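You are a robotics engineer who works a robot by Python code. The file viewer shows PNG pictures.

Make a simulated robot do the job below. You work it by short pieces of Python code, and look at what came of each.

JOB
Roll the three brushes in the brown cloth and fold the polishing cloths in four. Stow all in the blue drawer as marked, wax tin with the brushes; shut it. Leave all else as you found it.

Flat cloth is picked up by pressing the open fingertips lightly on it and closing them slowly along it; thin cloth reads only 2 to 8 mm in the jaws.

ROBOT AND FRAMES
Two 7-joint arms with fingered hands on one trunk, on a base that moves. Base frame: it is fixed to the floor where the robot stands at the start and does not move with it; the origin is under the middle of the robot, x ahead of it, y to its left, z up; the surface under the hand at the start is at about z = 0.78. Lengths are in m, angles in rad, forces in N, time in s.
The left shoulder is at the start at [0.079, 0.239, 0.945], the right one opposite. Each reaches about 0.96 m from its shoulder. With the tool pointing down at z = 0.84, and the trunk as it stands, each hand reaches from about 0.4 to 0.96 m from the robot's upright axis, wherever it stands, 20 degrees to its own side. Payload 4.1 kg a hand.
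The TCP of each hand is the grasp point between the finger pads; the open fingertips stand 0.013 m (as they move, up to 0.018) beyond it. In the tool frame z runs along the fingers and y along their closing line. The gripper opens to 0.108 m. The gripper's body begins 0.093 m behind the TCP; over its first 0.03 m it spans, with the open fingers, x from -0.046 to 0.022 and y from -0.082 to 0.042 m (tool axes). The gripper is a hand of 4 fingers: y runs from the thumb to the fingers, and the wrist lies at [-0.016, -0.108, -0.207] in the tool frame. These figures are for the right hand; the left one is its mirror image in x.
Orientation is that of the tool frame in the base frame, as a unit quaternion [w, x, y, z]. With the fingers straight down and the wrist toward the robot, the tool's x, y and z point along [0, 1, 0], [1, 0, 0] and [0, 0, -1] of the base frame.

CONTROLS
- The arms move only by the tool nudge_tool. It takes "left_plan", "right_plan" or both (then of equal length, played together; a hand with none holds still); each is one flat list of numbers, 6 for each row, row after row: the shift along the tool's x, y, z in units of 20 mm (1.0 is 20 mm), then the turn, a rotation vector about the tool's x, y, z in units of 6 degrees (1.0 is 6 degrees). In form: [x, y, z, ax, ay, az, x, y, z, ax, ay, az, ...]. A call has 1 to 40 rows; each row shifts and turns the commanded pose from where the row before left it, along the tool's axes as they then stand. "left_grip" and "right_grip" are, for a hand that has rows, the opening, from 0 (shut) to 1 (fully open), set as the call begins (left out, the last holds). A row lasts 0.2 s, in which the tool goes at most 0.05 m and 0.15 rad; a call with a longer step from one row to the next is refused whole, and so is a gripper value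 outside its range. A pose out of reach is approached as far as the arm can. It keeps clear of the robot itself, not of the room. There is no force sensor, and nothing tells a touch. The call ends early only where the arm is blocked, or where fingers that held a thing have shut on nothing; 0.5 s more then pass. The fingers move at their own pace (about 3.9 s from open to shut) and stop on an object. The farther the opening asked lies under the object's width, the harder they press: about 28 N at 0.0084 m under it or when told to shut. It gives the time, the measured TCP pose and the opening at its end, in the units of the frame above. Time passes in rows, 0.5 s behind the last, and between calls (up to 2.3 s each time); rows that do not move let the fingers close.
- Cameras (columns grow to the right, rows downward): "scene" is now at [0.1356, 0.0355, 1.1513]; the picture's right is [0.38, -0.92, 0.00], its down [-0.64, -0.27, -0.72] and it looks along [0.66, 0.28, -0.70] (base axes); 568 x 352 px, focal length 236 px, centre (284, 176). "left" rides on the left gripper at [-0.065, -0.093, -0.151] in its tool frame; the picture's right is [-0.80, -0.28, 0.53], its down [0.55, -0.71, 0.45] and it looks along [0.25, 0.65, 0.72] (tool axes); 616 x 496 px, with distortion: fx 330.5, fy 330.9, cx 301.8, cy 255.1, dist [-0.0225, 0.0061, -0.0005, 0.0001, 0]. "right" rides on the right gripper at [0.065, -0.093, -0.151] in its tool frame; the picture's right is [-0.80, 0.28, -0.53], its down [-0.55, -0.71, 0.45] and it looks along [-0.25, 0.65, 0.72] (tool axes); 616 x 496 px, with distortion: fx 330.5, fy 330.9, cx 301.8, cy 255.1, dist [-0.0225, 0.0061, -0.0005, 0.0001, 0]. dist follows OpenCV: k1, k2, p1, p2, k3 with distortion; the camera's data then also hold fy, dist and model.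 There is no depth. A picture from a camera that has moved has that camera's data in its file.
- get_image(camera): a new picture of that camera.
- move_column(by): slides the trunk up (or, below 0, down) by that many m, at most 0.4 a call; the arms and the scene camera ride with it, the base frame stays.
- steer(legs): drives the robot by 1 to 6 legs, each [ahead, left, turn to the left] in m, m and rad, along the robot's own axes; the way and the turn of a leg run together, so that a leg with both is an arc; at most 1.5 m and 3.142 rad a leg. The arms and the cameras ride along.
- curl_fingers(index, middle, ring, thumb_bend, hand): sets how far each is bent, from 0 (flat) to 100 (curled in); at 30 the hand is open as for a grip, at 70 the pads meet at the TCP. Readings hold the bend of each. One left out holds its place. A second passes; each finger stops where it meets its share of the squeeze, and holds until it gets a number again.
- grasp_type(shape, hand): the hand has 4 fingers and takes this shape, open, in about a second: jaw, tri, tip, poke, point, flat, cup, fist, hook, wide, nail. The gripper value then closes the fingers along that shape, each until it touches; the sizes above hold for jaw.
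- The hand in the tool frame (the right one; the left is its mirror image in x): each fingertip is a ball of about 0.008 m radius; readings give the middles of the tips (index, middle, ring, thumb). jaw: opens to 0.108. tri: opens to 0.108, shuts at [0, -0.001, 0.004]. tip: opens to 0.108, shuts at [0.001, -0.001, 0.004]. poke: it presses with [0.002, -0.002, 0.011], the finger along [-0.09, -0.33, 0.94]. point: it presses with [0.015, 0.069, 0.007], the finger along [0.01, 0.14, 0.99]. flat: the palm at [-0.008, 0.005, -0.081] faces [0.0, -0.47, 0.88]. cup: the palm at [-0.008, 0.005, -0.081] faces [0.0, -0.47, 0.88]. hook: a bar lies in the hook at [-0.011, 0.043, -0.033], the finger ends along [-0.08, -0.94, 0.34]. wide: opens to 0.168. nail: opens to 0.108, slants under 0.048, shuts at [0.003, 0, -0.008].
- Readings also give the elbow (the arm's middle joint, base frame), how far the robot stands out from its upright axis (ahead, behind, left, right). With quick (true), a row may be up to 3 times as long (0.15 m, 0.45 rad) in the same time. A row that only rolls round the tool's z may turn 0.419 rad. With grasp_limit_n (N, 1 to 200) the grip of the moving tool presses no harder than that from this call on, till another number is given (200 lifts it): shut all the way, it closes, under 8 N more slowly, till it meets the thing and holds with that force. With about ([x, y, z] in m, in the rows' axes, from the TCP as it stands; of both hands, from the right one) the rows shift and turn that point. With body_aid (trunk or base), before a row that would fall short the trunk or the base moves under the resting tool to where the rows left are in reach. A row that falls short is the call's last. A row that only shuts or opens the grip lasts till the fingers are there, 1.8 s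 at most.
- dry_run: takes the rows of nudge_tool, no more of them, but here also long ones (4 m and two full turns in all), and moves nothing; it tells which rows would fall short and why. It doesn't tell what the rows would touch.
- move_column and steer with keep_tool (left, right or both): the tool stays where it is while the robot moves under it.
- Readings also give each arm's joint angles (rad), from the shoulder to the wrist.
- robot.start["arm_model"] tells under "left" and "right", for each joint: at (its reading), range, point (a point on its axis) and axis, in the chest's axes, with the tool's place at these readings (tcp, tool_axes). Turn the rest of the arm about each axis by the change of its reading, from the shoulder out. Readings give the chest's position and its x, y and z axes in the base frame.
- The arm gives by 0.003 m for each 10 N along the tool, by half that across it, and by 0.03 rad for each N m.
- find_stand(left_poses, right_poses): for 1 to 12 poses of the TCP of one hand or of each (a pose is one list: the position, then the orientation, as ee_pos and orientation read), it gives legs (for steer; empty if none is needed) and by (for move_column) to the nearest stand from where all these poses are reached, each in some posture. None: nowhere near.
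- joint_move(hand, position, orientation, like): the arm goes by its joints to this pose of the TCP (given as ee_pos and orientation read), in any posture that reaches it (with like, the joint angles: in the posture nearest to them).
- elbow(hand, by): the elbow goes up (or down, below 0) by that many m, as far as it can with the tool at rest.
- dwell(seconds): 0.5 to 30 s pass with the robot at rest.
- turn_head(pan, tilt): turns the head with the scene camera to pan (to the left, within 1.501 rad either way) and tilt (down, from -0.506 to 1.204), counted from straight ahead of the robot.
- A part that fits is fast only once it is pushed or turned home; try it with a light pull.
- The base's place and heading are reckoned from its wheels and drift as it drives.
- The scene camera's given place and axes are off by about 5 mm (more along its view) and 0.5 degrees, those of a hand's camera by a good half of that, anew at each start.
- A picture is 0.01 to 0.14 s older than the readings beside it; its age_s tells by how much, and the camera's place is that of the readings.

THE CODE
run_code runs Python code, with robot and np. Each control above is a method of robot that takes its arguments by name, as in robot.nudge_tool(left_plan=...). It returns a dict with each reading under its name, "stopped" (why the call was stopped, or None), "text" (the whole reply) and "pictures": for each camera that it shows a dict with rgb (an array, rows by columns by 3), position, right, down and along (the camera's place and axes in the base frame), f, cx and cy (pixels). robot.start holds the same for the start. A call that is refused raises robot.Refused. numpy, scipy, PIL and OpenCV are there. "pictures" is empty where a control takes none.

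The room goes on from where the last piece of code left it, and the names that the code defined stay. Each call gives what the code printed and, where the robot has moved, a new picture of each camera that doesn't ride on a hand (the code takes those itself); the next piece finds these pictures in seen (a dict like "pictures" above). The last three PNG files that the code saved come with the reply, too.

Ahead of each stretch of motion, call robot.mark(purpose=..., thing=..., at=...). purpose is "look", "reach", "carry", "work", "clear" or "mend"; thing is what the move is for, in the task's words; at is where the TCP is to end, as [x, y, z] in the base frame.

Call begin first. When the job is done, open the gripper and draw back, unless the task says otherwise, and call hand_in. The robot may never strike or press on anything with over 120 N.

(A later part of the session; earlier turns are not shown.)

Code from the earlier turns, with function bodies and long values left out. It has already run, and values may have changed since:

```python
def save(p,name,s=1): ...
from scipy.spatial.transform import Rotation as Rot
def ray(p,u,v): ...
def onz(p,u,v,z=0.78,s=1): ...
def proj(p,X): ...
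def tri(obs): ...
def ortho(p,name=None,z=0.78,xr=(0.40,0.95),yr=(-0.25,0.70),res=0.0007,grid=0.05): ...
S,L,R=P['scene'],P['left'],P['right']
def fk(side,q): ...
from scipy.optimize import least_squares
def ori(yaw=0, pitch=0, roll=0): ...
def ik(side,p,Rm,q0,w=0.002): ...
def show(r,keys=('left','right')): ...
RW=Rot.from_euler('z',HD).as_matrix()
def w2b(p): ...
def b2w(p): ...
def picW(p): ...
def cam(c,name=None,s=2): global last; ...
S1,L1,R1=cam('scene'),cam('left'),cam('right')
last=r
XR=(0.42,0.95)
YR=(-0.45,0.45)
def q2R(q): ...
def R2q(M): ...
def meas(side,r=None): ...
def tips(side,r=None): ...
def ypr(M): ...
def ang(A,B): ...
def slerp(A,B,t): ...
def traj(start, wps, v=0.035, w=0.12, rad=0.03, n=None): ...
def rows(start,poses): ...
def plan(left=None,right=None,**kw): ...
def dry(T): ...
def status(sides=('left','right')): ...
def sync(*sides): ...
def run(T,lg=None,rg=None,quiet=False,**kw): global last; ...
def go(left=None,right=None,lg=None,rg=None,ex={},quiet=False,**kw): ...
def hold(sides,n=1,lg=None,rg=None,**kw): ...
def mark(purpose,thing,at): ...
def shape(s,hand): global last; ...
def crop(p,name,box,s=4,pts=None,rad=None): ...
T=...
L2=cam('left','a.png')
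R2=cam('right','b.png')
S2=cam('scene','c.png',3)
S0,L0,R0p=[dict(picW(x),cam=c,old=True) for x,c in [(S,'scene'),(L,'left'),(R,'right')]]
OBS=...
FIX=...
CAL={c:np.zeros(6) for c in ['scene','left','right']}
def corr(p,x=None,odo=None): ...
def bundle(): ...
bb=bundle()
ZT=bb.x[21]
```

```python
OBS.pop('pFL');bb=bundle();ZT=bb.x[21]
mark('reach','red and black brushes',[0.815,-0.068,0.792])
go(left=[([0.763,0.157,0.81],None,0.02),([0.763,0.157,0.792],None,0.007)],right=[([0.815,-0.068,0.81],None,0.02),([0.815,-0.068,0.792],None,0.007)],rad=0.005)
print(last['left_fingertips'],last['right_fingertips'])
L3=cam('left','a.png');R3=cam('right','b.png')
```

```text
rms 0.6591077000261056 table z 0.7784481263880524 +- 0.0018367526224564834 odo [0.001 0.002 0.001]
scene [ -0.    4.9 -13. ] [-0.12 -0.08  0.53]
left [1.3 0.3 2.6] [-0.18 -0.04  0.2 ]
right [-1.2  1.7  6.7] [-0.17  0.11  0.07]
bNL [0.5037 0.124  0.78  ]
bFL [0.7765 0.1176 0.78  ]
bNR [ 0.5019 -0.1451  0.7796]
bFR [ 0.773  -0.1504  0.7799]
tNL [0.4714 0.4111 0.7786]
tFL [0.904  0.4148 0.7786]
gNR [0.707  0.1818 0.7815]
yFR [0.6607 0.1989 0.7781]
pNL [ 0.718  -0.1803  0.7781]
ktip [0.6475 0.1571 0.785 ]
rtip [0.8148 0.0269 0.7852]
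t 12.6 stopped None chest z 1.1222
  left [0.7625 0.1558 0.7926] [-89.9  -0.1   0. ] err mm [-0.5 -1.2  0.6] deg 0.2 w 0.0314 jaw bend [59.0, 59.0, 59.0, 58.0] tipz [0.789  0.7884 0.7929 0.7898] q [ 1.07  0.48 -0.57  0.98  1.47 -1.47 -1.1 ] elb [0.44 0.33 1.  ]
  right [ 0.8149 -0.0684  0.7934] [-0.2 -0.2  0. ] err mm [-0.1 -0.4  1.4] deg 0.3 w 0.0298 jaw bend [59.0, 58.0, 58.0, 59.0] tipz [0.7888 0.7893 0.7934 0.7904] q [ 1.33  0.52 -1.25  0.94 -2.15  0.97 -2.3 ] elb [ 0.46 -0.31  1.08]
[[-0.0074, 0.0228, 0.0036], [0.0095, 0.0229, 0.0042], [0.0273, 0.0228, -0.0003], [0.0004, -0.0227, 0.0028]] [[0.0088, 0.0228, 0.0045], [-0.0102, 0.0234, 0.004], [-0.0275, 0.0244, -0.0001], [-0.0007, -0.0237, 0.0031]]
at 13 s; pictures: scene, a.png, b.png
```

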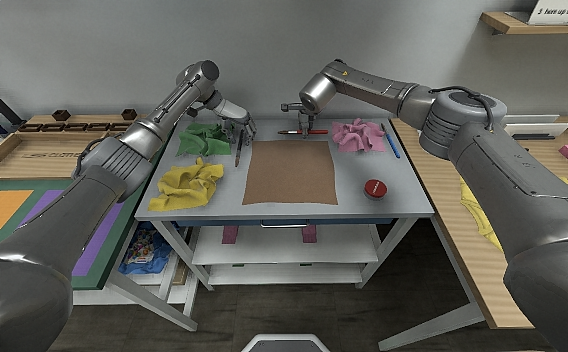

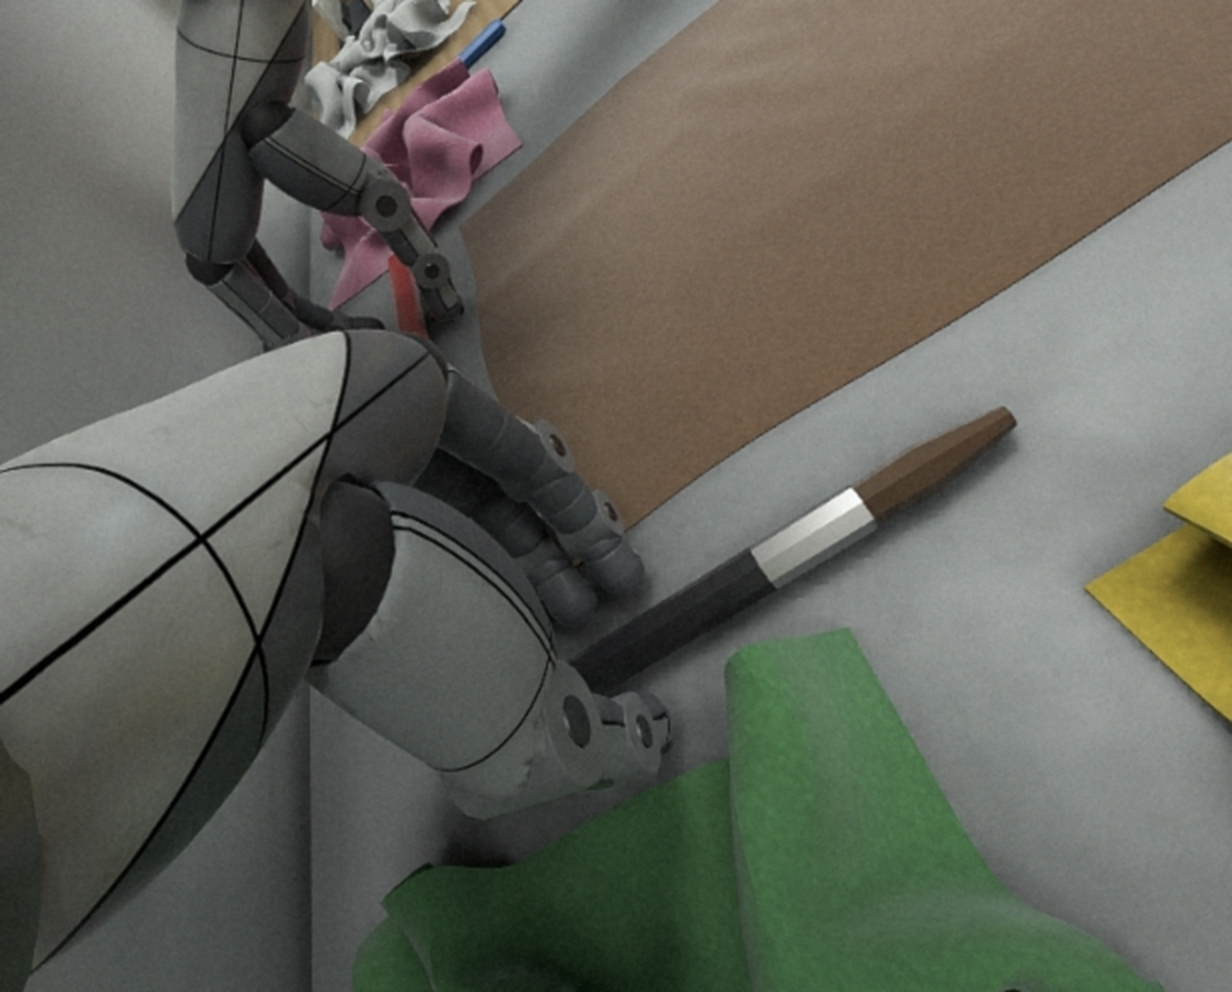

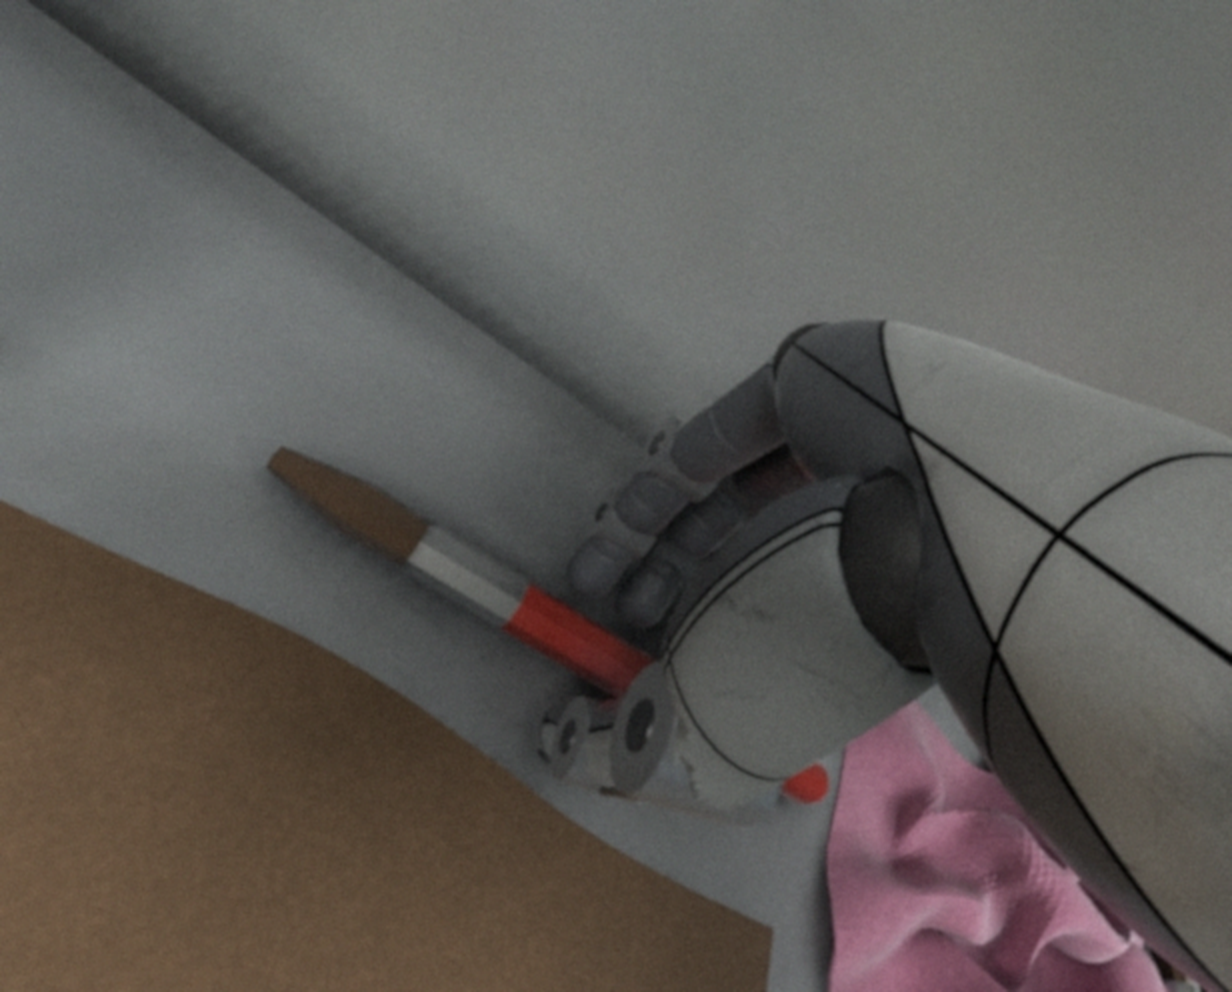

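```python
ZT=0.7805
mark('reach','red and black brushes',[0.815,-0.068,0.793])
go(left=[([0.763,0.157,0.7925],None)],right=[([0.815,-0.068,0.793],None)],lg=0,rg=0,n=5,ex=dict(grasp_limit_n=8))
mark('carry','red and black brushes',[0.80,-0.06,0.84])
go(left=[([0.763,0.157,0.81],None,0.008),([0.755,0.157,0.84],None,0.02)],right=[([0.815,-0.068,0.81],None,0.008),([0.805,-0.068,0.84],None,0.02)])
print(last['left_fingertips'],last['right_fingertips'])
L3=cam('left','a.png');R3=cam('right','b.png')
```

```text
t 15.3 stopped None chest z 1.1221
  left [0.7618 0.1562 0.7931] [-89.9  -0.2   0. ] err mm [-1.2 -0.8  0.6] deg 0.3 w 0.0077 jaw bend [69.0, 69.0, 70.0, 65.0] tipz [0.7895 0.7891 0.7919 0.79  ] q [ 1.06  0.48 -0.57  0.98  1.47 -1.47 -1.1 ] elb [0.44 0.34 1.  ]
  right [ 0.8156 -0.0682  0.7936] [-0.2 -0.1 -0.1] err mm [ 0.6 -0.2  0.6] deg 0.2 w 0.008 jaw bend [67.0, 67.0, 68.0, 66.0] tipz [0.7888 0.7902 0.7939 0.791 ] q [ 1.33  0.52 -1.25  0.94 -2.15  0.97 -2.3 ] elb [ 0.46 -0.31  1.08]
t 16.6 stopped None chest z 1.1218
  left [0.7531 0.156  0.8412] [-89.9  -0.2   0.1] err mm [-1.9 -1.   1.2] deg 0.3 w 0.0074 jaw bend [69.0, 69.0, 71.0, 65.0] tipz [0.8375 0.8372 0.8416 0.8381] q [ 1.07  0.53 -0.55  1.12  1.49 -1.53 -0.99] elb [0.43 0.35 1.  ]
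  right [ 0.8049 -0.0687  0.8416] [-0.2 -0.  -0.2] err mm [-0.1 -0.7  1.6] deg 0.3 w 0.0083 jaw bend [67.0, 67.0, 69.0, 66.0] tipz [0.8369 0.8382 0.842  0.839 ] q [ 1.37  0.58 -1.22  1.05 -2.14  1.06 -2.28] elb [ 0.46 -0.32  1.1 ]
[[-0.0084, 0.0092, 0.0036], [0.0096, 0.0087, 0.004], [0.0269, 0.0051, -0.0004], [-0.0001, -0.0152, 0.0032]] [[0.0081, 0.0105, 0.0047], [-0.01, 0.0117, 0.0034], [-0.0273, 0.0095, -0.0003], [-0.0004, -0.0145, 0.0026]]
at 17 s; pictures: scene, a.png, b.png
```

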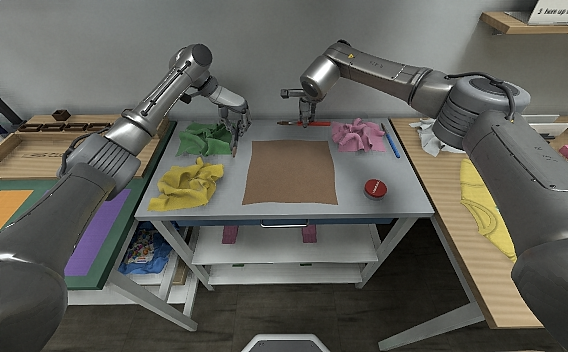

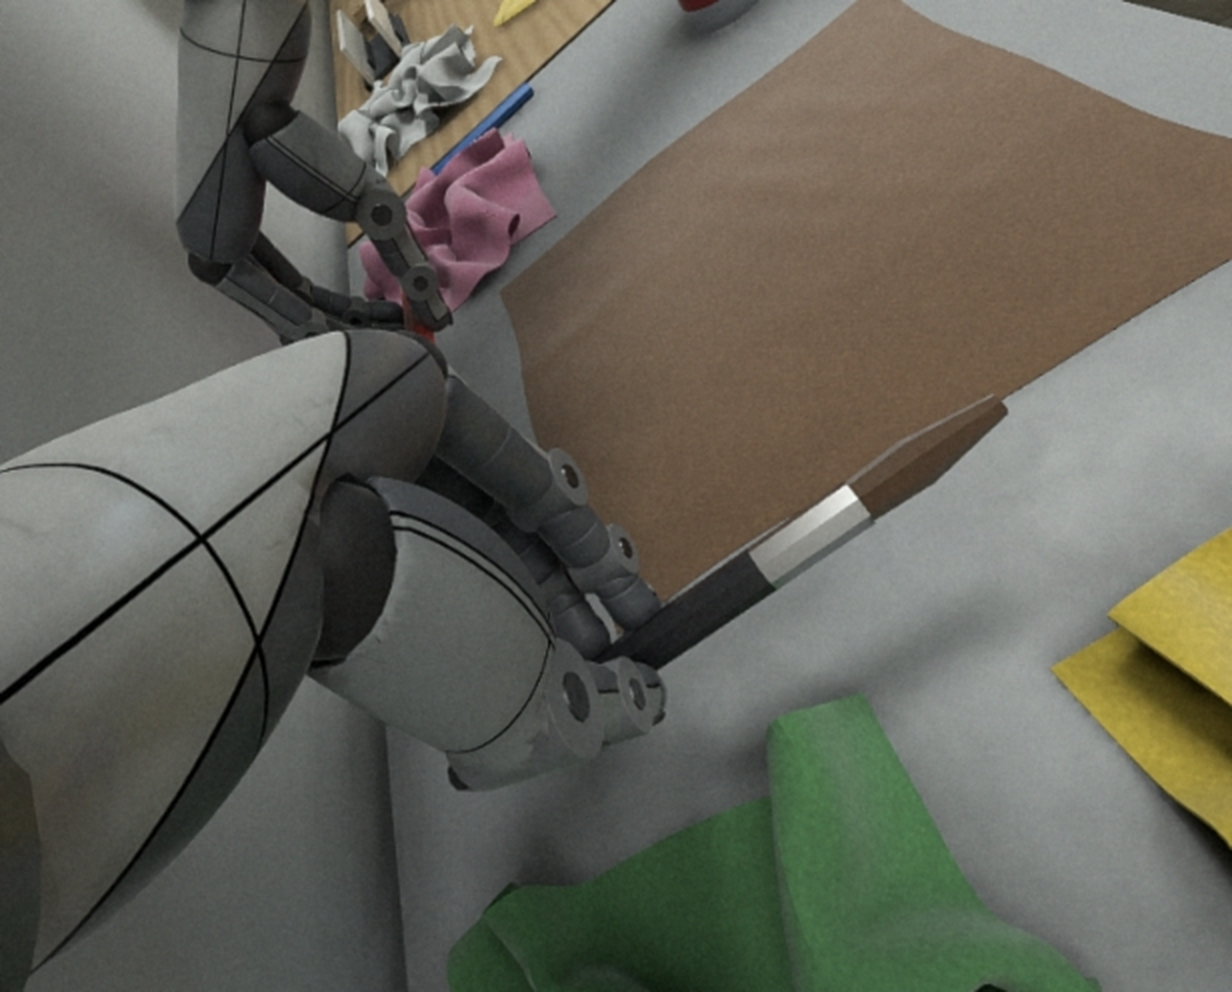

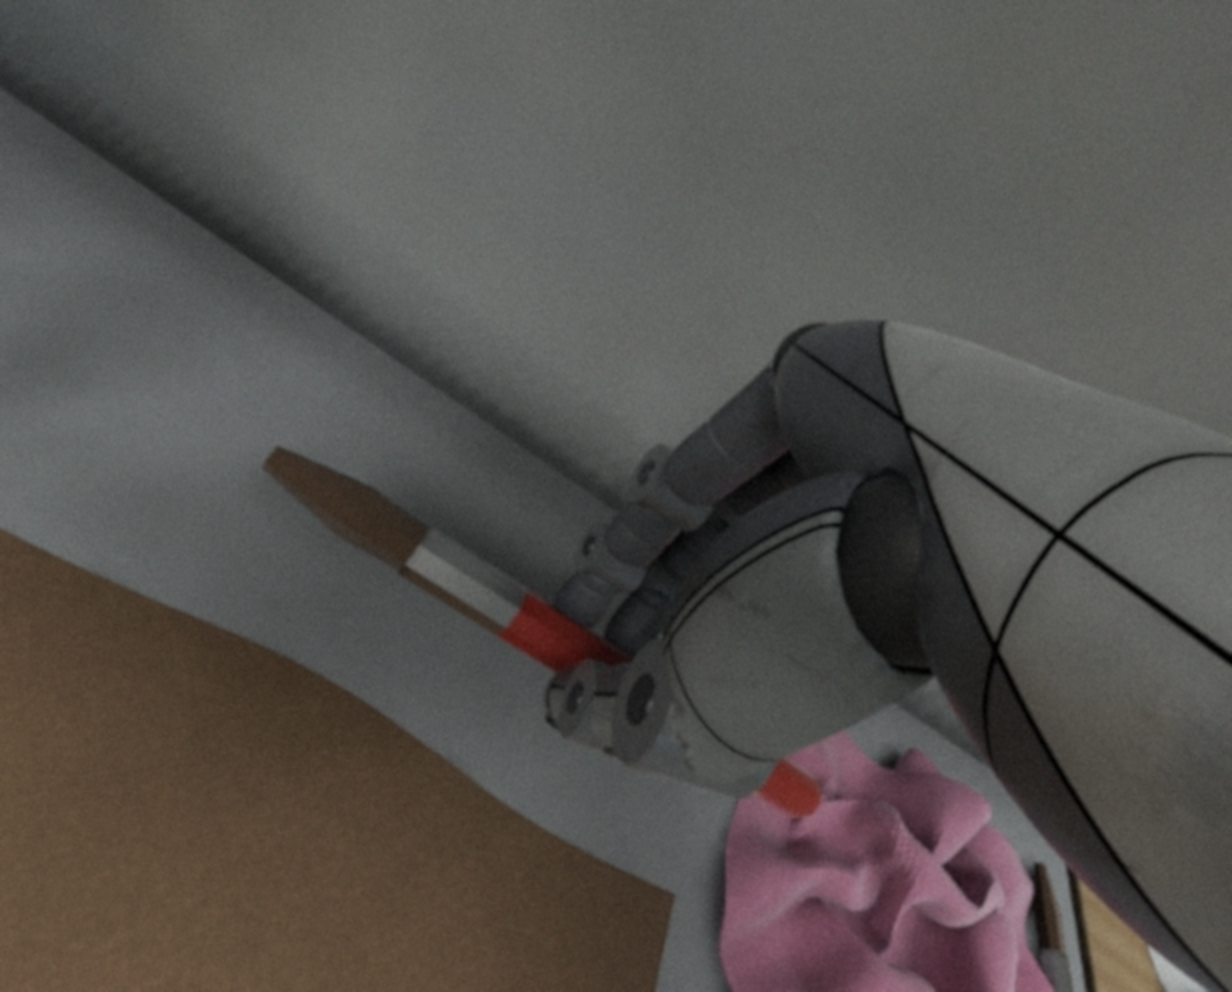

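```python
_cam=cam
def cam(c,name=None,s=2):
    p=_cam(c,name,s);p['pose']={k:meas(k) for k in ['left','right']};q=corr(p);q['raw']=p;return q
def intool(p,side,u,v,zt,s=2):
    o,d=ray(p,(u+0.5)/s-0.5,(v+0.5)/s-0.5);c,M=meas(side);o=M.T@(o-c);d=M.T@d;return o+d*(zt-o[2])/d[2]
L3c,R3c=corr(L3),corr(R3)
print('black',intool(L3c,'left',1001,404,0.0065),intool(L3c,'left',762,568,0.0065),intool(L3c,'left',455,778,0.0065))
print('red',intool(R3c,'right',270,459,0.0065),intool(R3c,'right',513,613,0.0065),intool(R3c,'right',815,803,0.0065))
print('blue tip',onz(R3c,1039,864,0.7865,2),onz(corr(R2),1008,892,0.7865,2),onz(corr(S2),1147,371,0.7865,3),'end',onz(corr(S2),1197,471,0.7865,3),onz(corr(R1),798,842,0.7865,2),onz(L3c,531,90,0.7865,2))
for yaw in [90,-90]:
  for pit,roll in [(0,0)]:
    Mx=RW@ori(yaw,pit,roll)
    print(yaw,robot.find_stand(right_poses=[list(w2b([0.77,-0.368,0.793]))+R2q(Mx)])['text'][:300])
```

```text
black [-0.11487565  0.00118296  0.0065    ] [-0.04484202 -0.00233811  0.0065    ] [ 0.06669492 -0.00834235  0.0065    ]
red [ 0.09542732 -0.00259627  0.0065    ] [ 0.02490251 -0.00358958  0.0065    ] [-0.08673622 -0.0053258   0.0065    ]
blue tip [ 0.86272758 -0.35984046  0.7865    ] [ 0.86290806 -0.36127151  0.7865    ] [ 0.85984894 -0.36634592  0.7865    ] end [ 0.68096339 -0.37086409  0.7865    ] [ 0.68230215 -0.3704299   0.7865    ] [ 0.68374527 -0.35603816  0.7865    ]
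90 legs: [[0.15, -0.075, 0.0]]
by: 0.0
-90 legs: [[0.15, 0.0, 0.0]]
by: 0.0
at 17 s; pictures: scene
```

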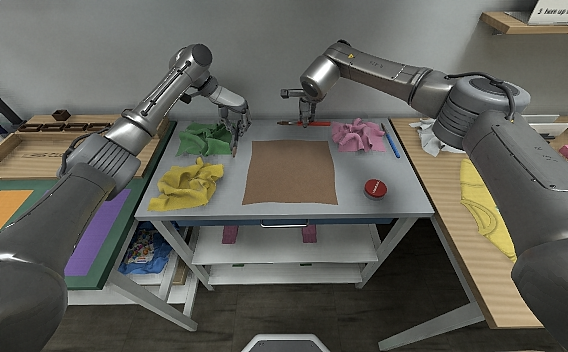

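```python
def ikW(side,p,M,q0=None,w=0.002):
    c=b2w(last['chest position']);A=RW.T@np.array(last['chest axes']).T
    q,e,m=ik(side,A.T@(np.array(p)-c),A.T@M,np.array(last[side+'_joint angles']) if q0 is None else q0,w)
    return q,e,m
for x in [0.73,0.75]:
  for yaw,pit,roll in [(88,0,0),(88,-15,0),(88,0,-12),(88,-15,-12),(-92,0,0),(-92,0,12),(-92,15,0),(-92,-15,0)]:
    q0=None
    for t in np.linspace(0.2,1,5):
        q,e,m=ikW('right',[x,-0.367,0.793],ori(yaw*t,pit*t,roll*t),q0);q0=q
    print(x,yaw,pit,roll,'err %.1f margin %.2f'%(e*1000,m),q.round(2), ori(yaw,pit,roll)[:,2].round(2))
T=plan(right=[([0.66,-0.02,0.845],ori(-1,0)),([0.618,-0.017,0.81],ori(-1,0),0.02),([0.618,-0.017,0.7955],None,0.006)],left=[([0.68,0.20,0.87],ori(-60))])
d=dry(T)
```

```text
0.73 88 0 0 err 0.0 margin 0.00 [ 1.52  0.66 -2.5   0.48 -2.86 -1.35 -1.93] [ 0.  0. -1.]
0.73 88 -15 0 err 49.3 margin 0.00 [ 1.37  0.5  -2.57  0.03 -2.86 -1.54 -1.82] [-0.01 -0.26 -0.97]
0.73 88 0 -12 err 0.0 margin 0.04 [ 1.65  0.81 -2.5   0.87 -2.83 -1.   -2.15] [ 0.21 -0.01 -0.98]
0.73 88 -15 -12 err 41.3 margin 0.00 [ 1.72  0.77 -2.57  1.   -2.86 -0.8  -2.15] [ 0.2  -0.26 -0.94]
0.73 -92 0 0 err 0.0 margin 0.53 [ 1.49  0.77 -1.82  0.93 -1.76  1.47 -1.04] [ 0.  0. -1.]
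0.73 -92 0 12 err 0.0 margin 0.62 [ 1.49  0.86 -1.81  1.16 -1.91  1.38 -0.76] [ 0.21 -0.01 -0.98]
0.73 -92 15 0 err 0.0 margin 0.42 [ 1.52  0.63 -1.95  0.87 -1.85  1.59 -0.95] [-0.01 -0.26 -0.97]
0.73 -92 -15 0 err 0.0 margin 0.63 [ 1.42  0.89 -1.68  0.93 -1.64  1.38 -1.17] [ 0.01  0.26 -0.97]
0.75 88 0 0 err 5.3 margin 0.00 [ 1.4   0.55 -2.47  0.13 -2.86 -1.52 -1.87] [ 0.  0. -1.]
0.75 88 -15 0 err 44.8 margin 0.00 [ 1.38  0.49 -2.57  0.03 -2.86 -1.51 -1.82] [-0.01 -0.26 -0.97]
0.75 88 0 -12 err 0.0 margin 0.04 [ 1.6   0.75 -2.48  0.72 -2.83 -1.08 -2.12] [ 0.21 -0.01 -0.98]
0.75 88 -15 -12 err 39.0 margin 0.00 [ 1.68  0.72 -2.57  0.86 -2.86 -0.88 -2.12] [ 0.2  -0.26 -0.94]
0.75 -92 0 0 err 0.0 margin 0.54 [ 1.47  0.72 -1.8   0.8  -1.76  1.47 -1.11] [ 0.  0. -1.]
0.75 -92 0 12 err 0.0 margin 0.64 [ 1.48  0.82 -1.8   1.05 -1.9   1.37 -0.82] [ 0.21 -0.01 -0.98]
0.75 -92 15 0 err 0.0 margin 0.43 [ 1.5   0.58 -1.92  0.73 -1.87  1.58 -1.03] [-0.01 -0.26 -0.97]
0.75 -92 -15 0 err 0.0 margin 0.63 [ 1.41  0.83 -1.67  0.8  -1.63  1.38 -1.24] [ 0.01  0.26 -0.97]
DRY 10 rows: every row is in reach
left fingertips at the last pose, as now bent (base frame): [[0.745, 0.444, 0.867], [0.761, 0.455, 0.867], [0.772, 0.468, 0.871], [0.739, 0.469, 0.868]]
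right fingertips at the last pose, as now bent (base frame): [[0.715, 0.244, 0.792], [0.717, 0.227, 0.793], [0.716, 0.21, 0.797], [0.689, 0.235, 0.794]]
at 17 s; pictures: scene
```

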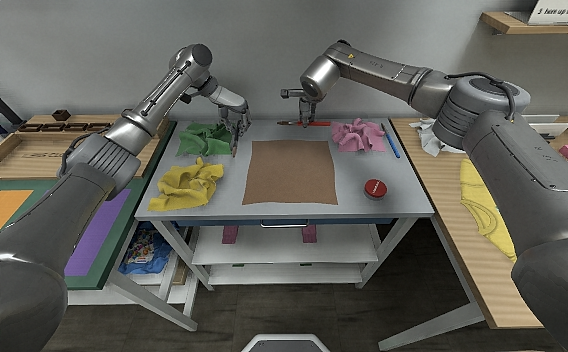

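```python
mark('carry','red brush',[0.618,-0.017,0.796])
go(right=[([0.66,-0.02,0.845],ori(0.8,0)),([0.618,-0.017,0.81],ori(0.8,0),0.02),([0.618,-0.017,0.796],None,0.006)],left=[([0.66,0.20,0.87],ori(-50,10))])
mark('clear','red brush',[0.618,-0.017,0.82])
hold(['right'],2,rg=0.2,quiet=True)
go(right=[([0.618,-0.017,0.81],None,0.007),([0.63,-0.05,0.87],ori(-10),0.025)])
R4=cam('right','b.png');L4=cam('left','a.png')
```

```text
STOPPED stopped in row 4 (left hand): the held thing left the tool; the commanded pose is now the measured one time: 18.0
left_ee_pos: [0.7872, 0.4336, 0.8522]
left_orientation: [0.032, 0.984, 0.176, 0.012]
left_gripper_width: 0.0
left_shape: jaw
left_bend: [71.0, 71.0, 71.0, 71.0]
left_fingertips: [[-0.0087, 0.0039, 0.004], [0.0106, 0.0038, 0.0041], [0.027, 0.004, 0.0008], [-0.0012, -0.0067, 0.0027]]
left_joint angles: [0.867, 0.651, -0.463, 1.522, 1.398, -1.398, -0.607]
left_elbow: [0.436, 0.649, 0.96]
right_ee_pos: [0.7672, 0.2308, 0.8434]
right_orientation: [-0.001, 0.672, 0.741, -0.001]
right_gripper_width: 0.0086
right_shape: jaw
right_bend: [67.0, 67.0, 69.0, 65.0]
right_fingertips: [[0.0081, 0.
t 18.0 stopped stopped in row 4 (left hand): the held thing left the tool; the commanded pose is now the measured one chest z 1.1219
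  left [0.7167 0.1725 0.8522] [-74.6   3.9   0.7] err mm [ 56.7 -27.5 -17.8] deg 25.2 w 0.0 jaw bend [71.0, 71.0, 71.0, 71.0] tipz [0.8484 0.8485 0.852  0.849 ] q [ 0.87  0.65 -0.46  1.52  1.4  -1.4  -0.61] elb [0.38 0.42 0.96]
  right [ 0.6798 -0.0279  0.8434] [ 0.8 -0.2  0. ] err mm [ 61.8 -10.9  47.4] deg 0.2 w 0.0086 jaw bend [67.0, 67.0, 69.0, 65.0] tipz [0.8387 0.84   0.8436 0.8408] q [ 1.36  0.67 -1.26  1.57 -2.26  1.28 -1.89] elb [ 0.45 -0.35  1.11]
Traceback (most recent call last):
  File "code16", line 3, in <module>
    go(right=[([0.66,-0.02,0.845],ori(0.8,0)),([0.618,-0.017,0.81],ori(0.8,0),0.02),([0.618,-0.017,0.796],None,0.006)],left=[([0.66,0.20,0.87],ori(-50,10))])
    ~~^^^^^^^^^^^^^^^^^^^^^^^^^^^^^^^^^^^^^^^^^^^^^^^^^^^^^^^^^^^^^^^^^^^^^^^^^^^^^^^^^^^^^^^^^^^^^^^^^^^^^^^^^^^^^^^^^^^^^^^^^^^^^^^^^^^^^^^^^^^^^^^^^^^^^^^
  File "code8", line 75, in go
    def go(left=None,right=None,lg=None,rg=None,ex={},quiet=False,**kw): return run(plan(left,right,**kw),lg,rg,quiet,**ex)
                                                                                ~~~^^^^^^^^^^^^^^^^^^^^^^^^^^^^^^^^^^^^^^^^
  File "code8", line 72, in run
    print('STOPPED',last['stopped'],last['text'][:600]);status(T.keys());raise RuntimeError('stopped')
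                                                                         ^^^^^^^^^^^^^^^^^^^^^^^^^^^^^
RuntimeError: stopped
at 18 s; pictures: scene
```

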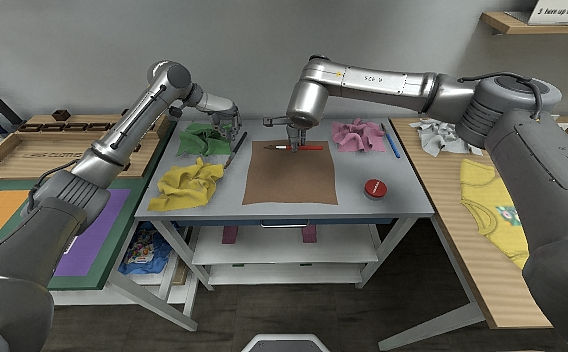

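```python
sync('left','right')
R4=cam('right','b.png');L4=cam('left','a.png');S4=cam('scene');ortho(S4,'o1.png',z=0.7865,xr=XR,yr=YR,res=0.0006)
```

```text
at 18 s; pictures: b.png, a.png, o1.png
```

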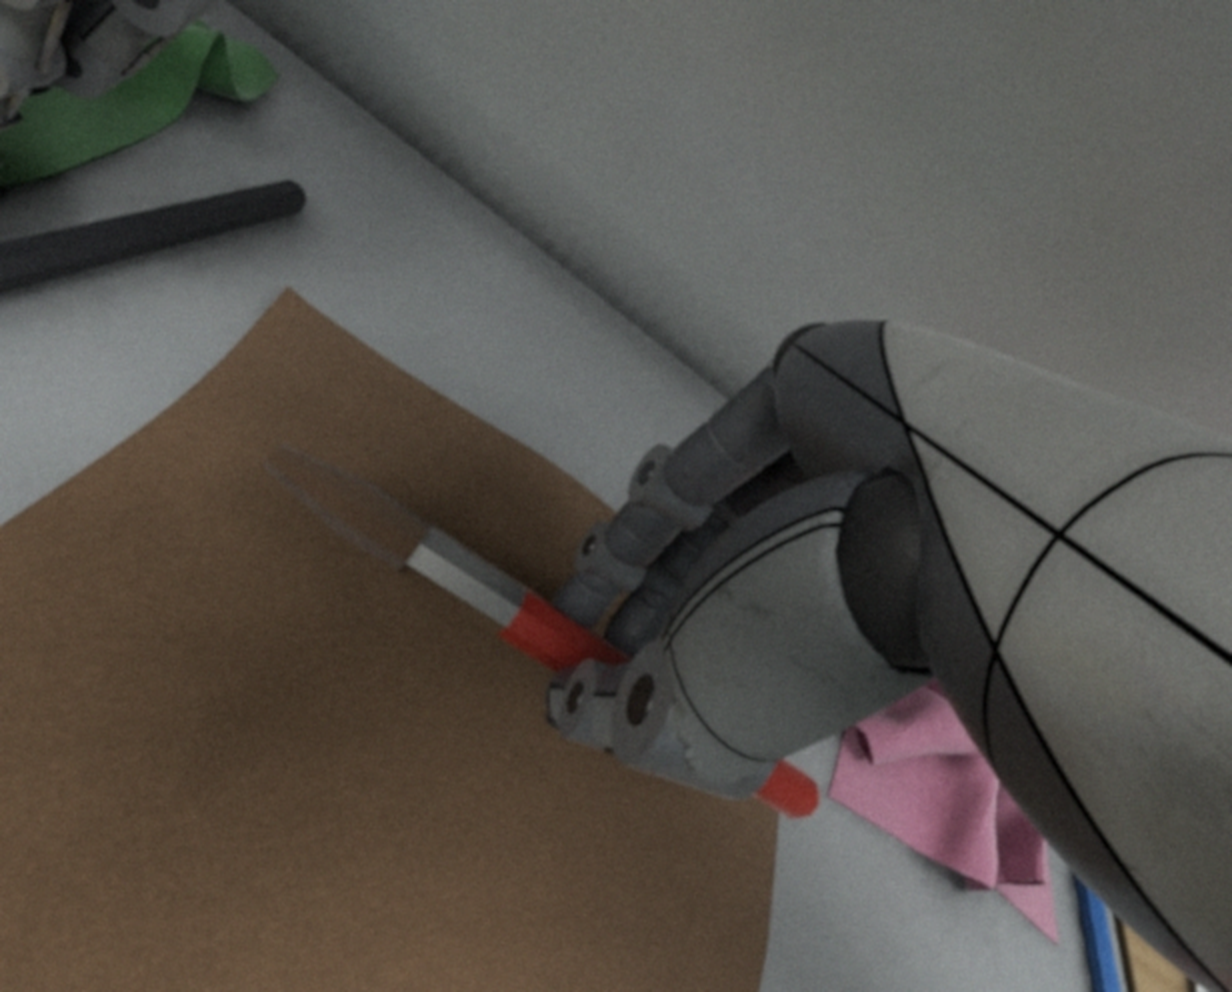

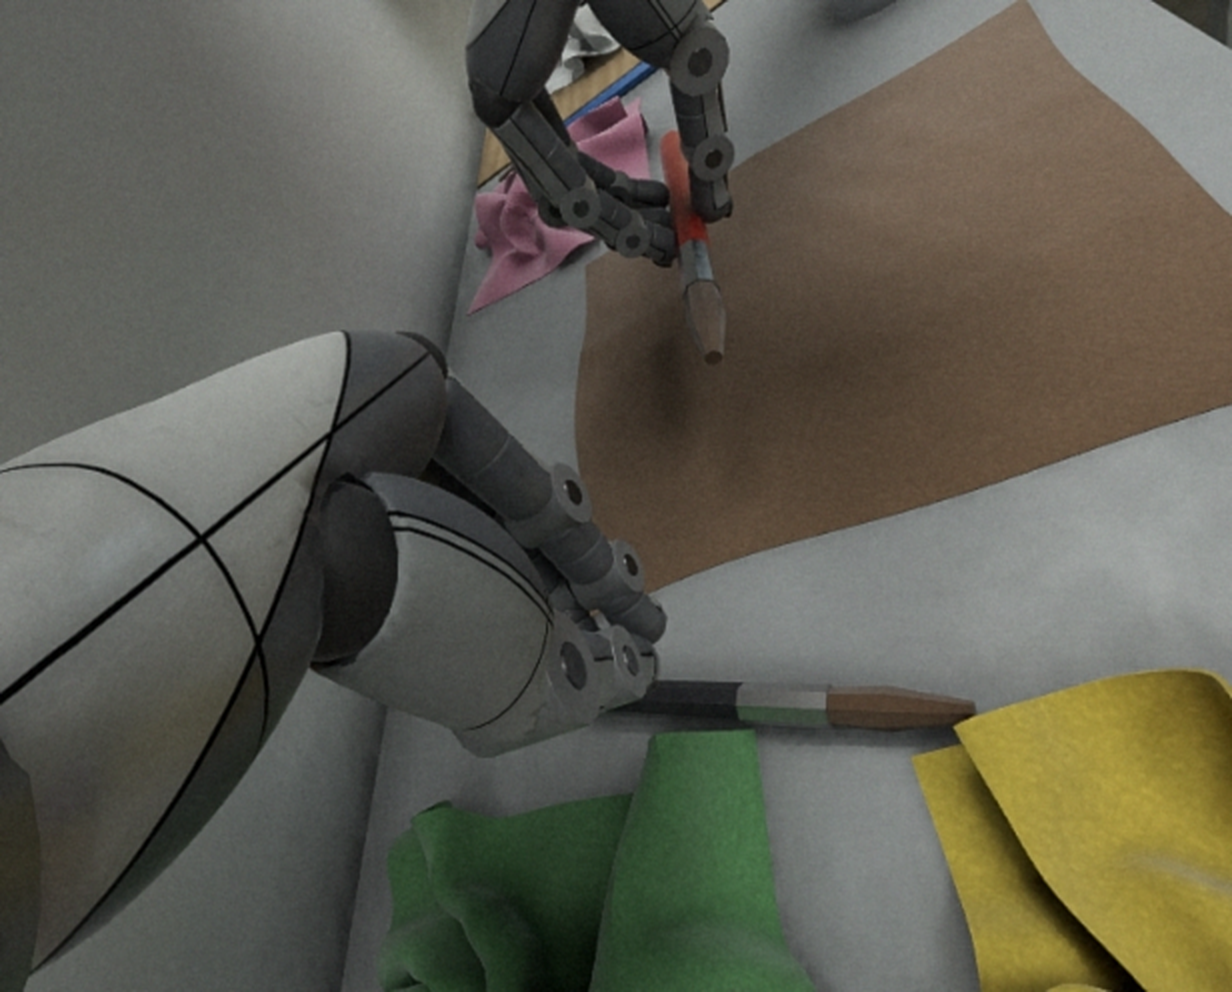

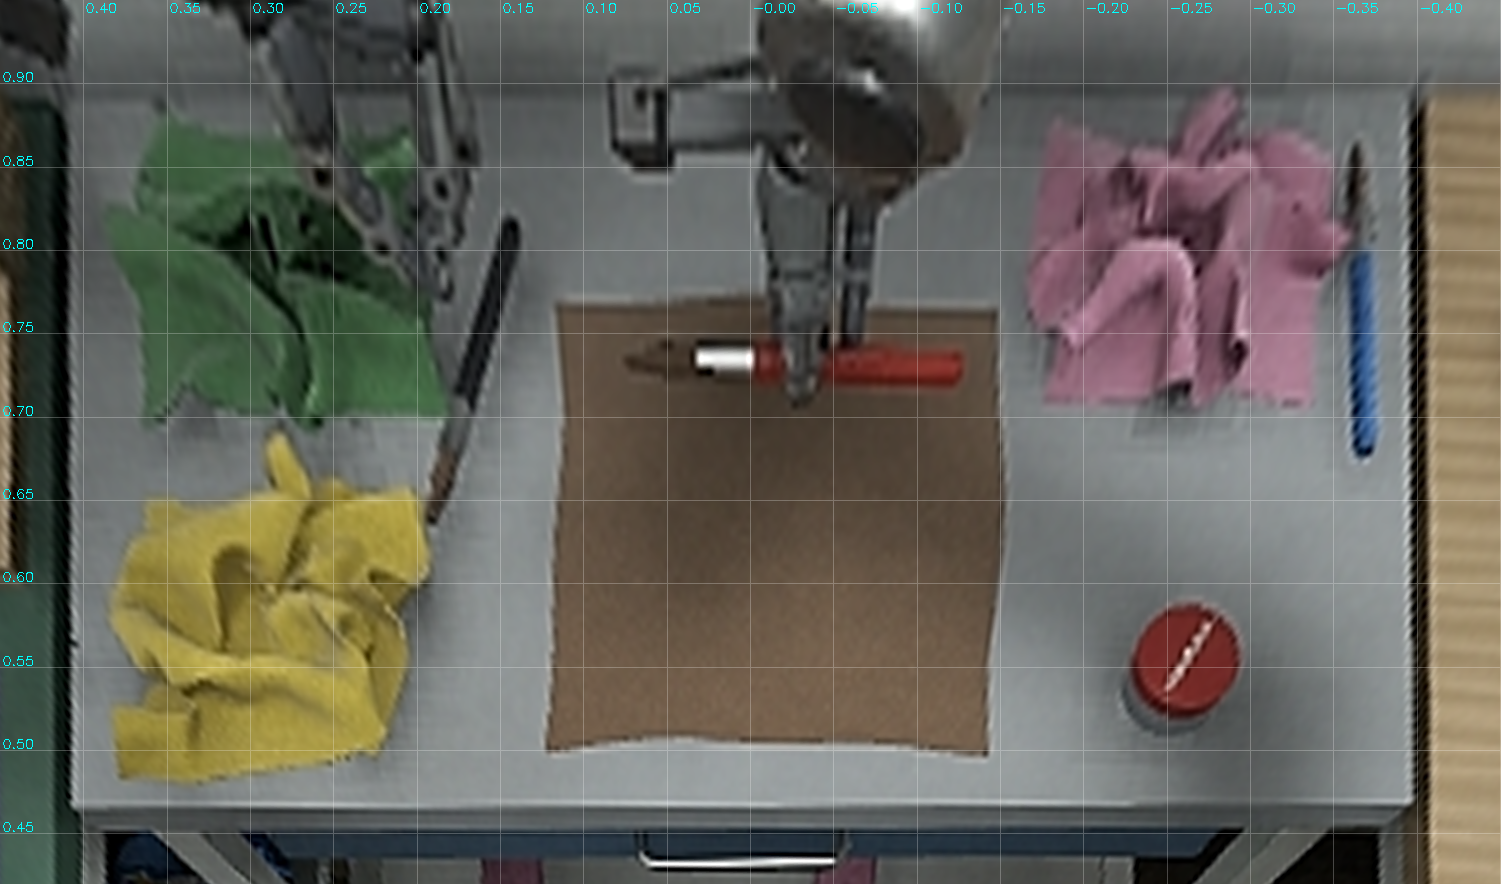

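```python
mark('carry','red brush',[0.618,-0.017,0.796])
go(right=[([0.63,-0.018,0.83],ori(0.8,0),0.018),([0.618,-0.017,0.808],ori(0.8,0),0.012),([0.618,-0.017,0.796],None,0.006)])
mark('clear','red brush',[0.64,-0.06,0.87])
hold(['right'],2,rg=0.2,quiet=True)
go(right=[([0.618,-0.017,0.815],None,0.008),([0.64,-0.08,0.87],ori(-15),0.025)])
shape('nail','left');shape('nail','right')
R4=cam('right','b.png');L4=cam('left','a.png')
```

```text
t 20.1 stopped None chest z 1.1219
  right [ 0.6172 -0.0171  0.7965] [ 0.9 -0.2  0. ] err mm [-0.8 -0.1  0.5] deg 0.2 w 0.009 jaw bend [67.0, 67.0, 69.0, 65.0] tipz [0.7918 0.7931 0.7967 0.7939] q [ 1.31  0.65 -1.32  1.74 -2.37  1.35 -1.71] elb [ 0.45 -0.36  1.08]
t 23.6 stopped None chest z 1.1219
  right [ 0.6393 -0.0801  0.8704] [-15.1   0.    0.4] err mm [-0.7 -0.1  0.4] deg 0.4 w 0.0198 jaw bend [61.0, 62.0, 62.0, 63.0] tipz [0.8658 0.8663 0.8703 0.8672] q [ 1.38  0.77 -1.25  1.76 -2.25  1.52 -1.59] elb [ 0.44 -0.39  1.13]
left nail 0.1034 [31.0, 92.0, 94.0, 31.0] [[-0.0013, 0.0591, 0.0043], [0.0096, -0.0054, -0.0473], [0.027, -0.0087, -0.0582], [0.0069, -0.0588, 0.0033]]
right nail 0.1002 [30.0, 92.0, 93.0, 32.0] [[0.0011, 0.061, 0.0034], [-0.0102, -0.0042, -0.0486], [-0.0279, -0.008, -0.0558], [-0.0079, -0.061, 0.0012]]
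at 26 s; pictures: scene, b.png, a.png
```

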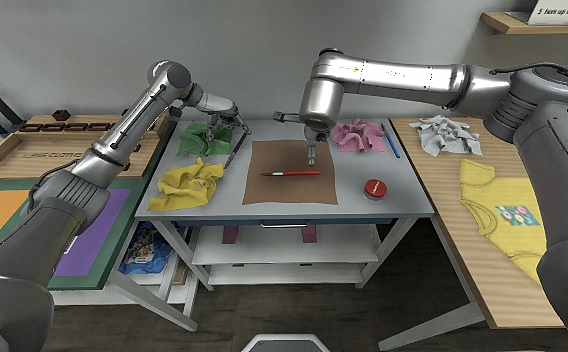

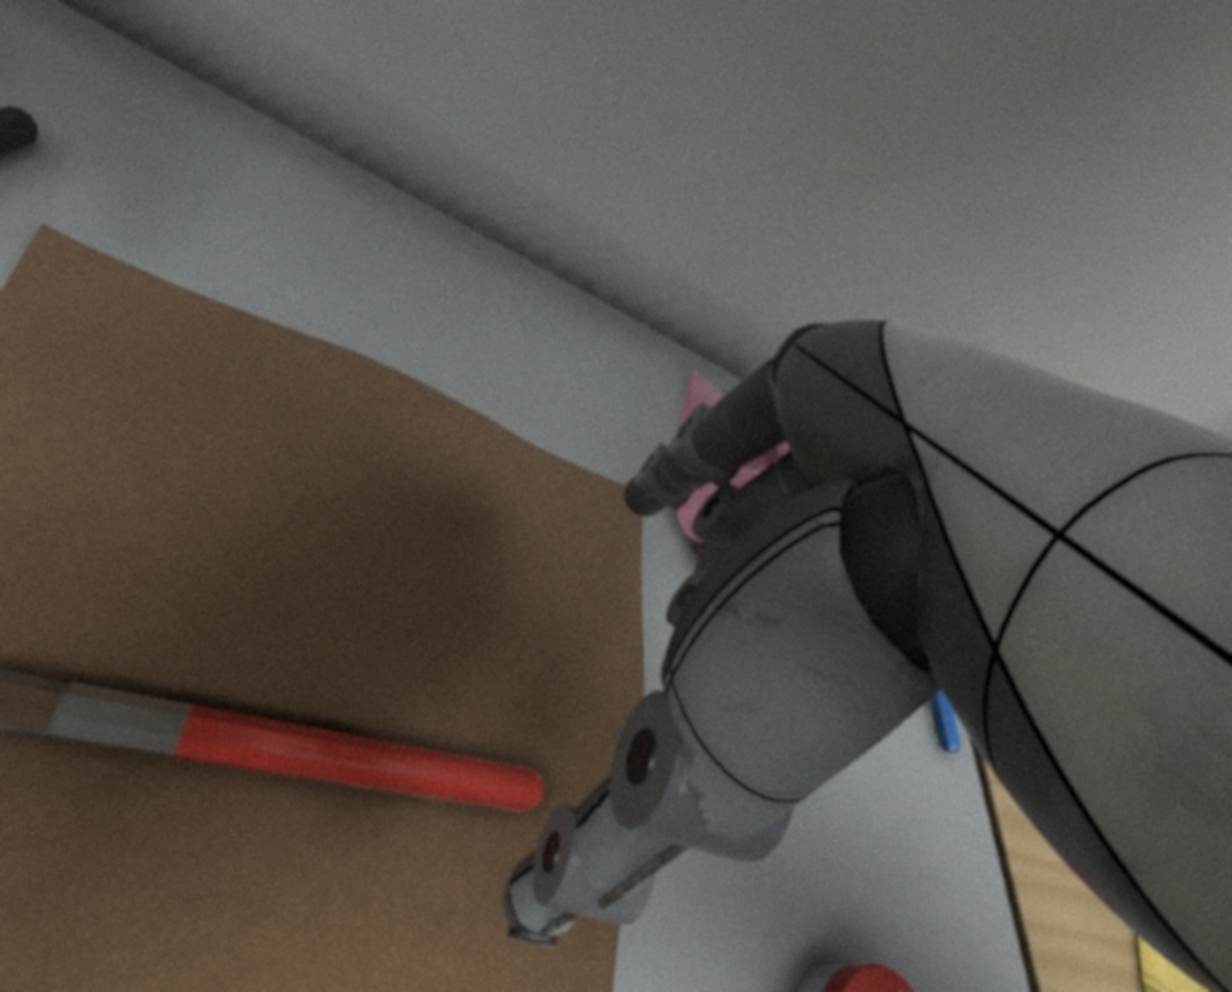

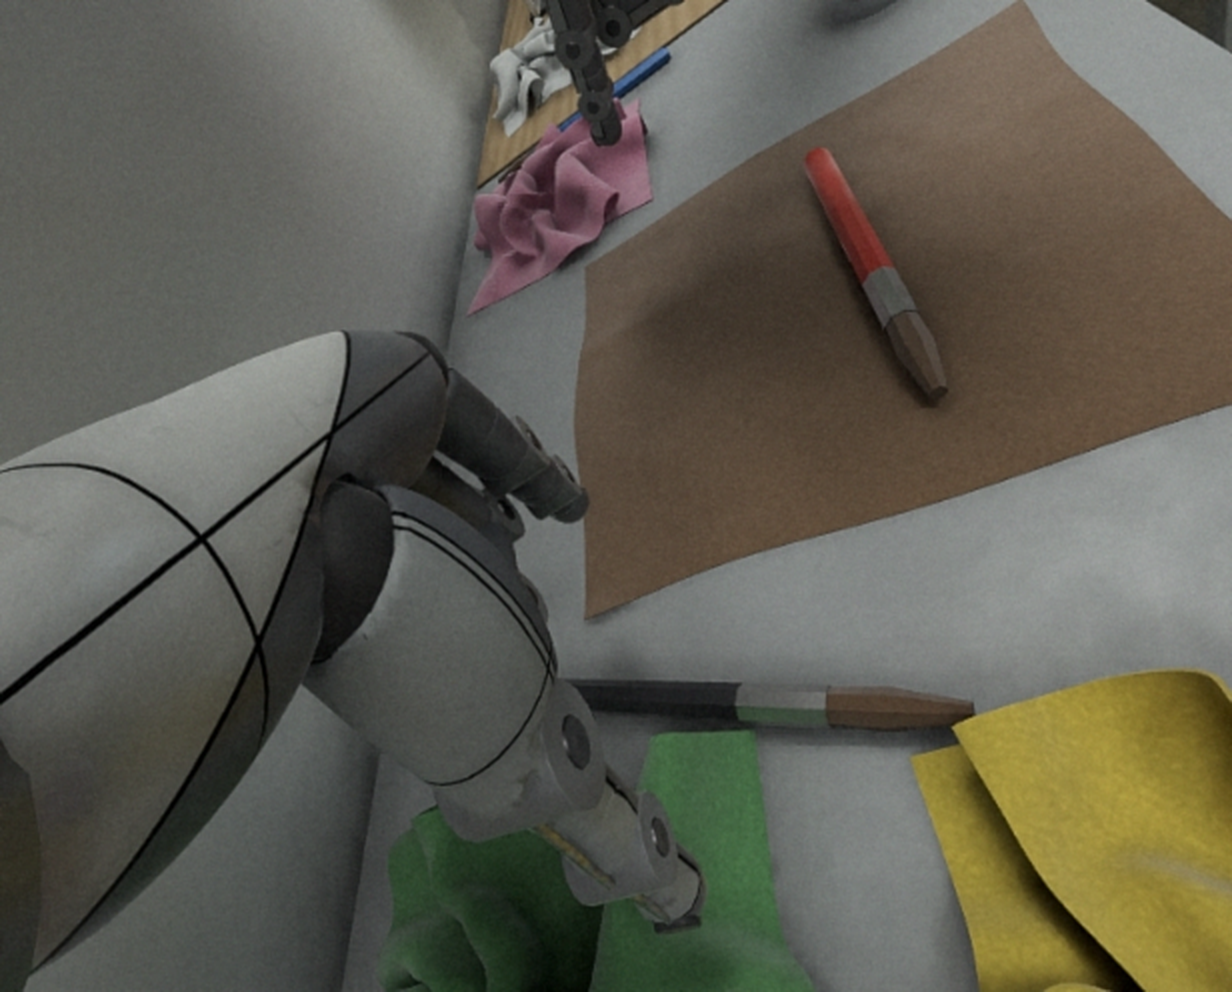

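```python
zb=0.7868
k0=onz(L4,972,708,zb,2);k1=onz(L4,738,703,zb,2);k2=onz(L4,590,696,zb,2);print(k0,k1,k2)
kd=(k2-k0)/np.linalg.norm(k2-k0);kyaw=np.degrees(np.arctan2(kd[1],kd[0]))-90;print(kyaw)
print('red',onz(L4,936,395,zb+0.0015,2),onz(L4,818,152,zb+0.0015,2),onz(R4,183,732,zb+0.0015,2),onz(R4,540,790,zb+0.0015,2))
print('blue end',onz(R4,950,748,zb,2))
kg=k0+kd*0.121;print(kg)
T=plan(left=[(np.r_[kg[:2],0.835],ori(kyaw))],right=[([0.72,-0.27,0.89],ori(-65)),([0.752,-0.366,0.85],ori(-87))],rad=0.06,v=0.03)
d=dry(T)
```

```text
[0.64034655 0.19087915 0.7868    ] [0.70901788 0.17291881 0.7868    ] [0.77022565 0.15555101 0.7868    ]
-105.21675086904347
red [0.61542069 0.08222953 0.7883    ] [ 0.61601097 -0.10367424  0.7883    ] [0.61341415 0.00904801 0.7883    ] [ 0.61670215 -0.10552058  0.7883    ]
blue end [ 0.68045194 -0.36447761  0.7868    ]
[0.75710427 0.15912013 0.7868    ]
DRY 11 rows: every row is in reach
left fingertips at the last pose, as now bent (base frame): [[0.818, 0.366, 0.832], [0.839, 0.426, 0.886], [0.856, 0.427, 0.894], [0.846, 0.482, 0.833]]
right fingertips at the last pose, as now bent (base frame): [[0.876, -0.161, 0.848], [0.856, -0.098, 0.902], [0.839, -0.096, 0.91], [0.851, -0.041, 0.849]]
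at 26 s; pictures: scene
```

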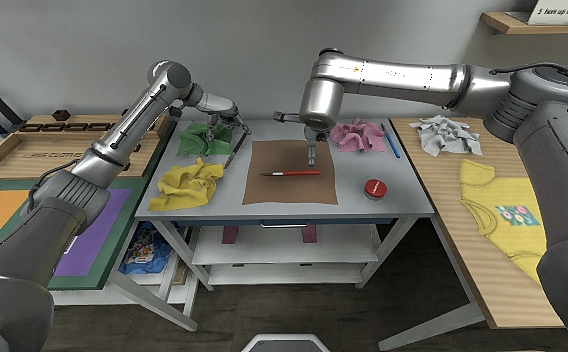

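```python
mark('reach','blue and black brushes',[0.752,-0.366,0.85])
T=plan(left=[(np.r_[kg[:2],0.835],ori(kyaw))],right=[([0.72,-0.27,0.89],ori(-65)),([0.752,-0.366,0.85],ori(-88))],rad=0.06,v=0.03,n=14)
run(T,lg=0.225,rg=0.225)
print(last['left_fingertips'],last['right_fingertips'])
R5=cam('right','b.png');L5=cam('left','a.png')
ortho(R5,'o2.png',z=zb,xr=(0.66,0.9),yr=(-0.45,-0.2),res=0.0003,grid=0.02);
```

```text
t 29.3 stopped None chest z 1.1222
  left [0.7573 0.1587 0.8356] [-105.3    0.3    0. ] err mm [ 0.2 -0.4  0.6] deg 0.3 w 0.025 nail bend [70.0, 93.0, 95.0, 30.0] tipz [0.8428 0.8864 0.8956 0.8444] q [ 1.19  0.46 -0.57  0.82  1.56 -1.66 -1.36] elb [0.46 0.31 1.04]
  right [ 0.751  -0.366   0.8505] [-88.   -0.1  -0.1] err mm [-1.  -0.   0.5] deg 0.2 w 0.0256 nail bend [70.0, 93.0, 95.0, 30.0] tipz [0.8582 0.901  0.9105 0.8592] q [ 1.33  0.81 -1.21  0.96 -2.21  1.75 -1.24] elb [ 0.43 -0.41  1.12]
[[-0.0022, 0.0194, -0.0071], [0.0101, -0.0046, -0.0508], [0.0265, -0.0075, -0.06], [0.0005, -0.0212, -0.0089]] [[0.0022, 0.0204, -0.0077], [-0.0108, -0.0039, -0.0505], [-0.0268, -0.0085, -0.0599], [-0.0001, -0.0205, -0.0087]]
at 29 s; pictures: scene, b.png, a.png, o2.png
```

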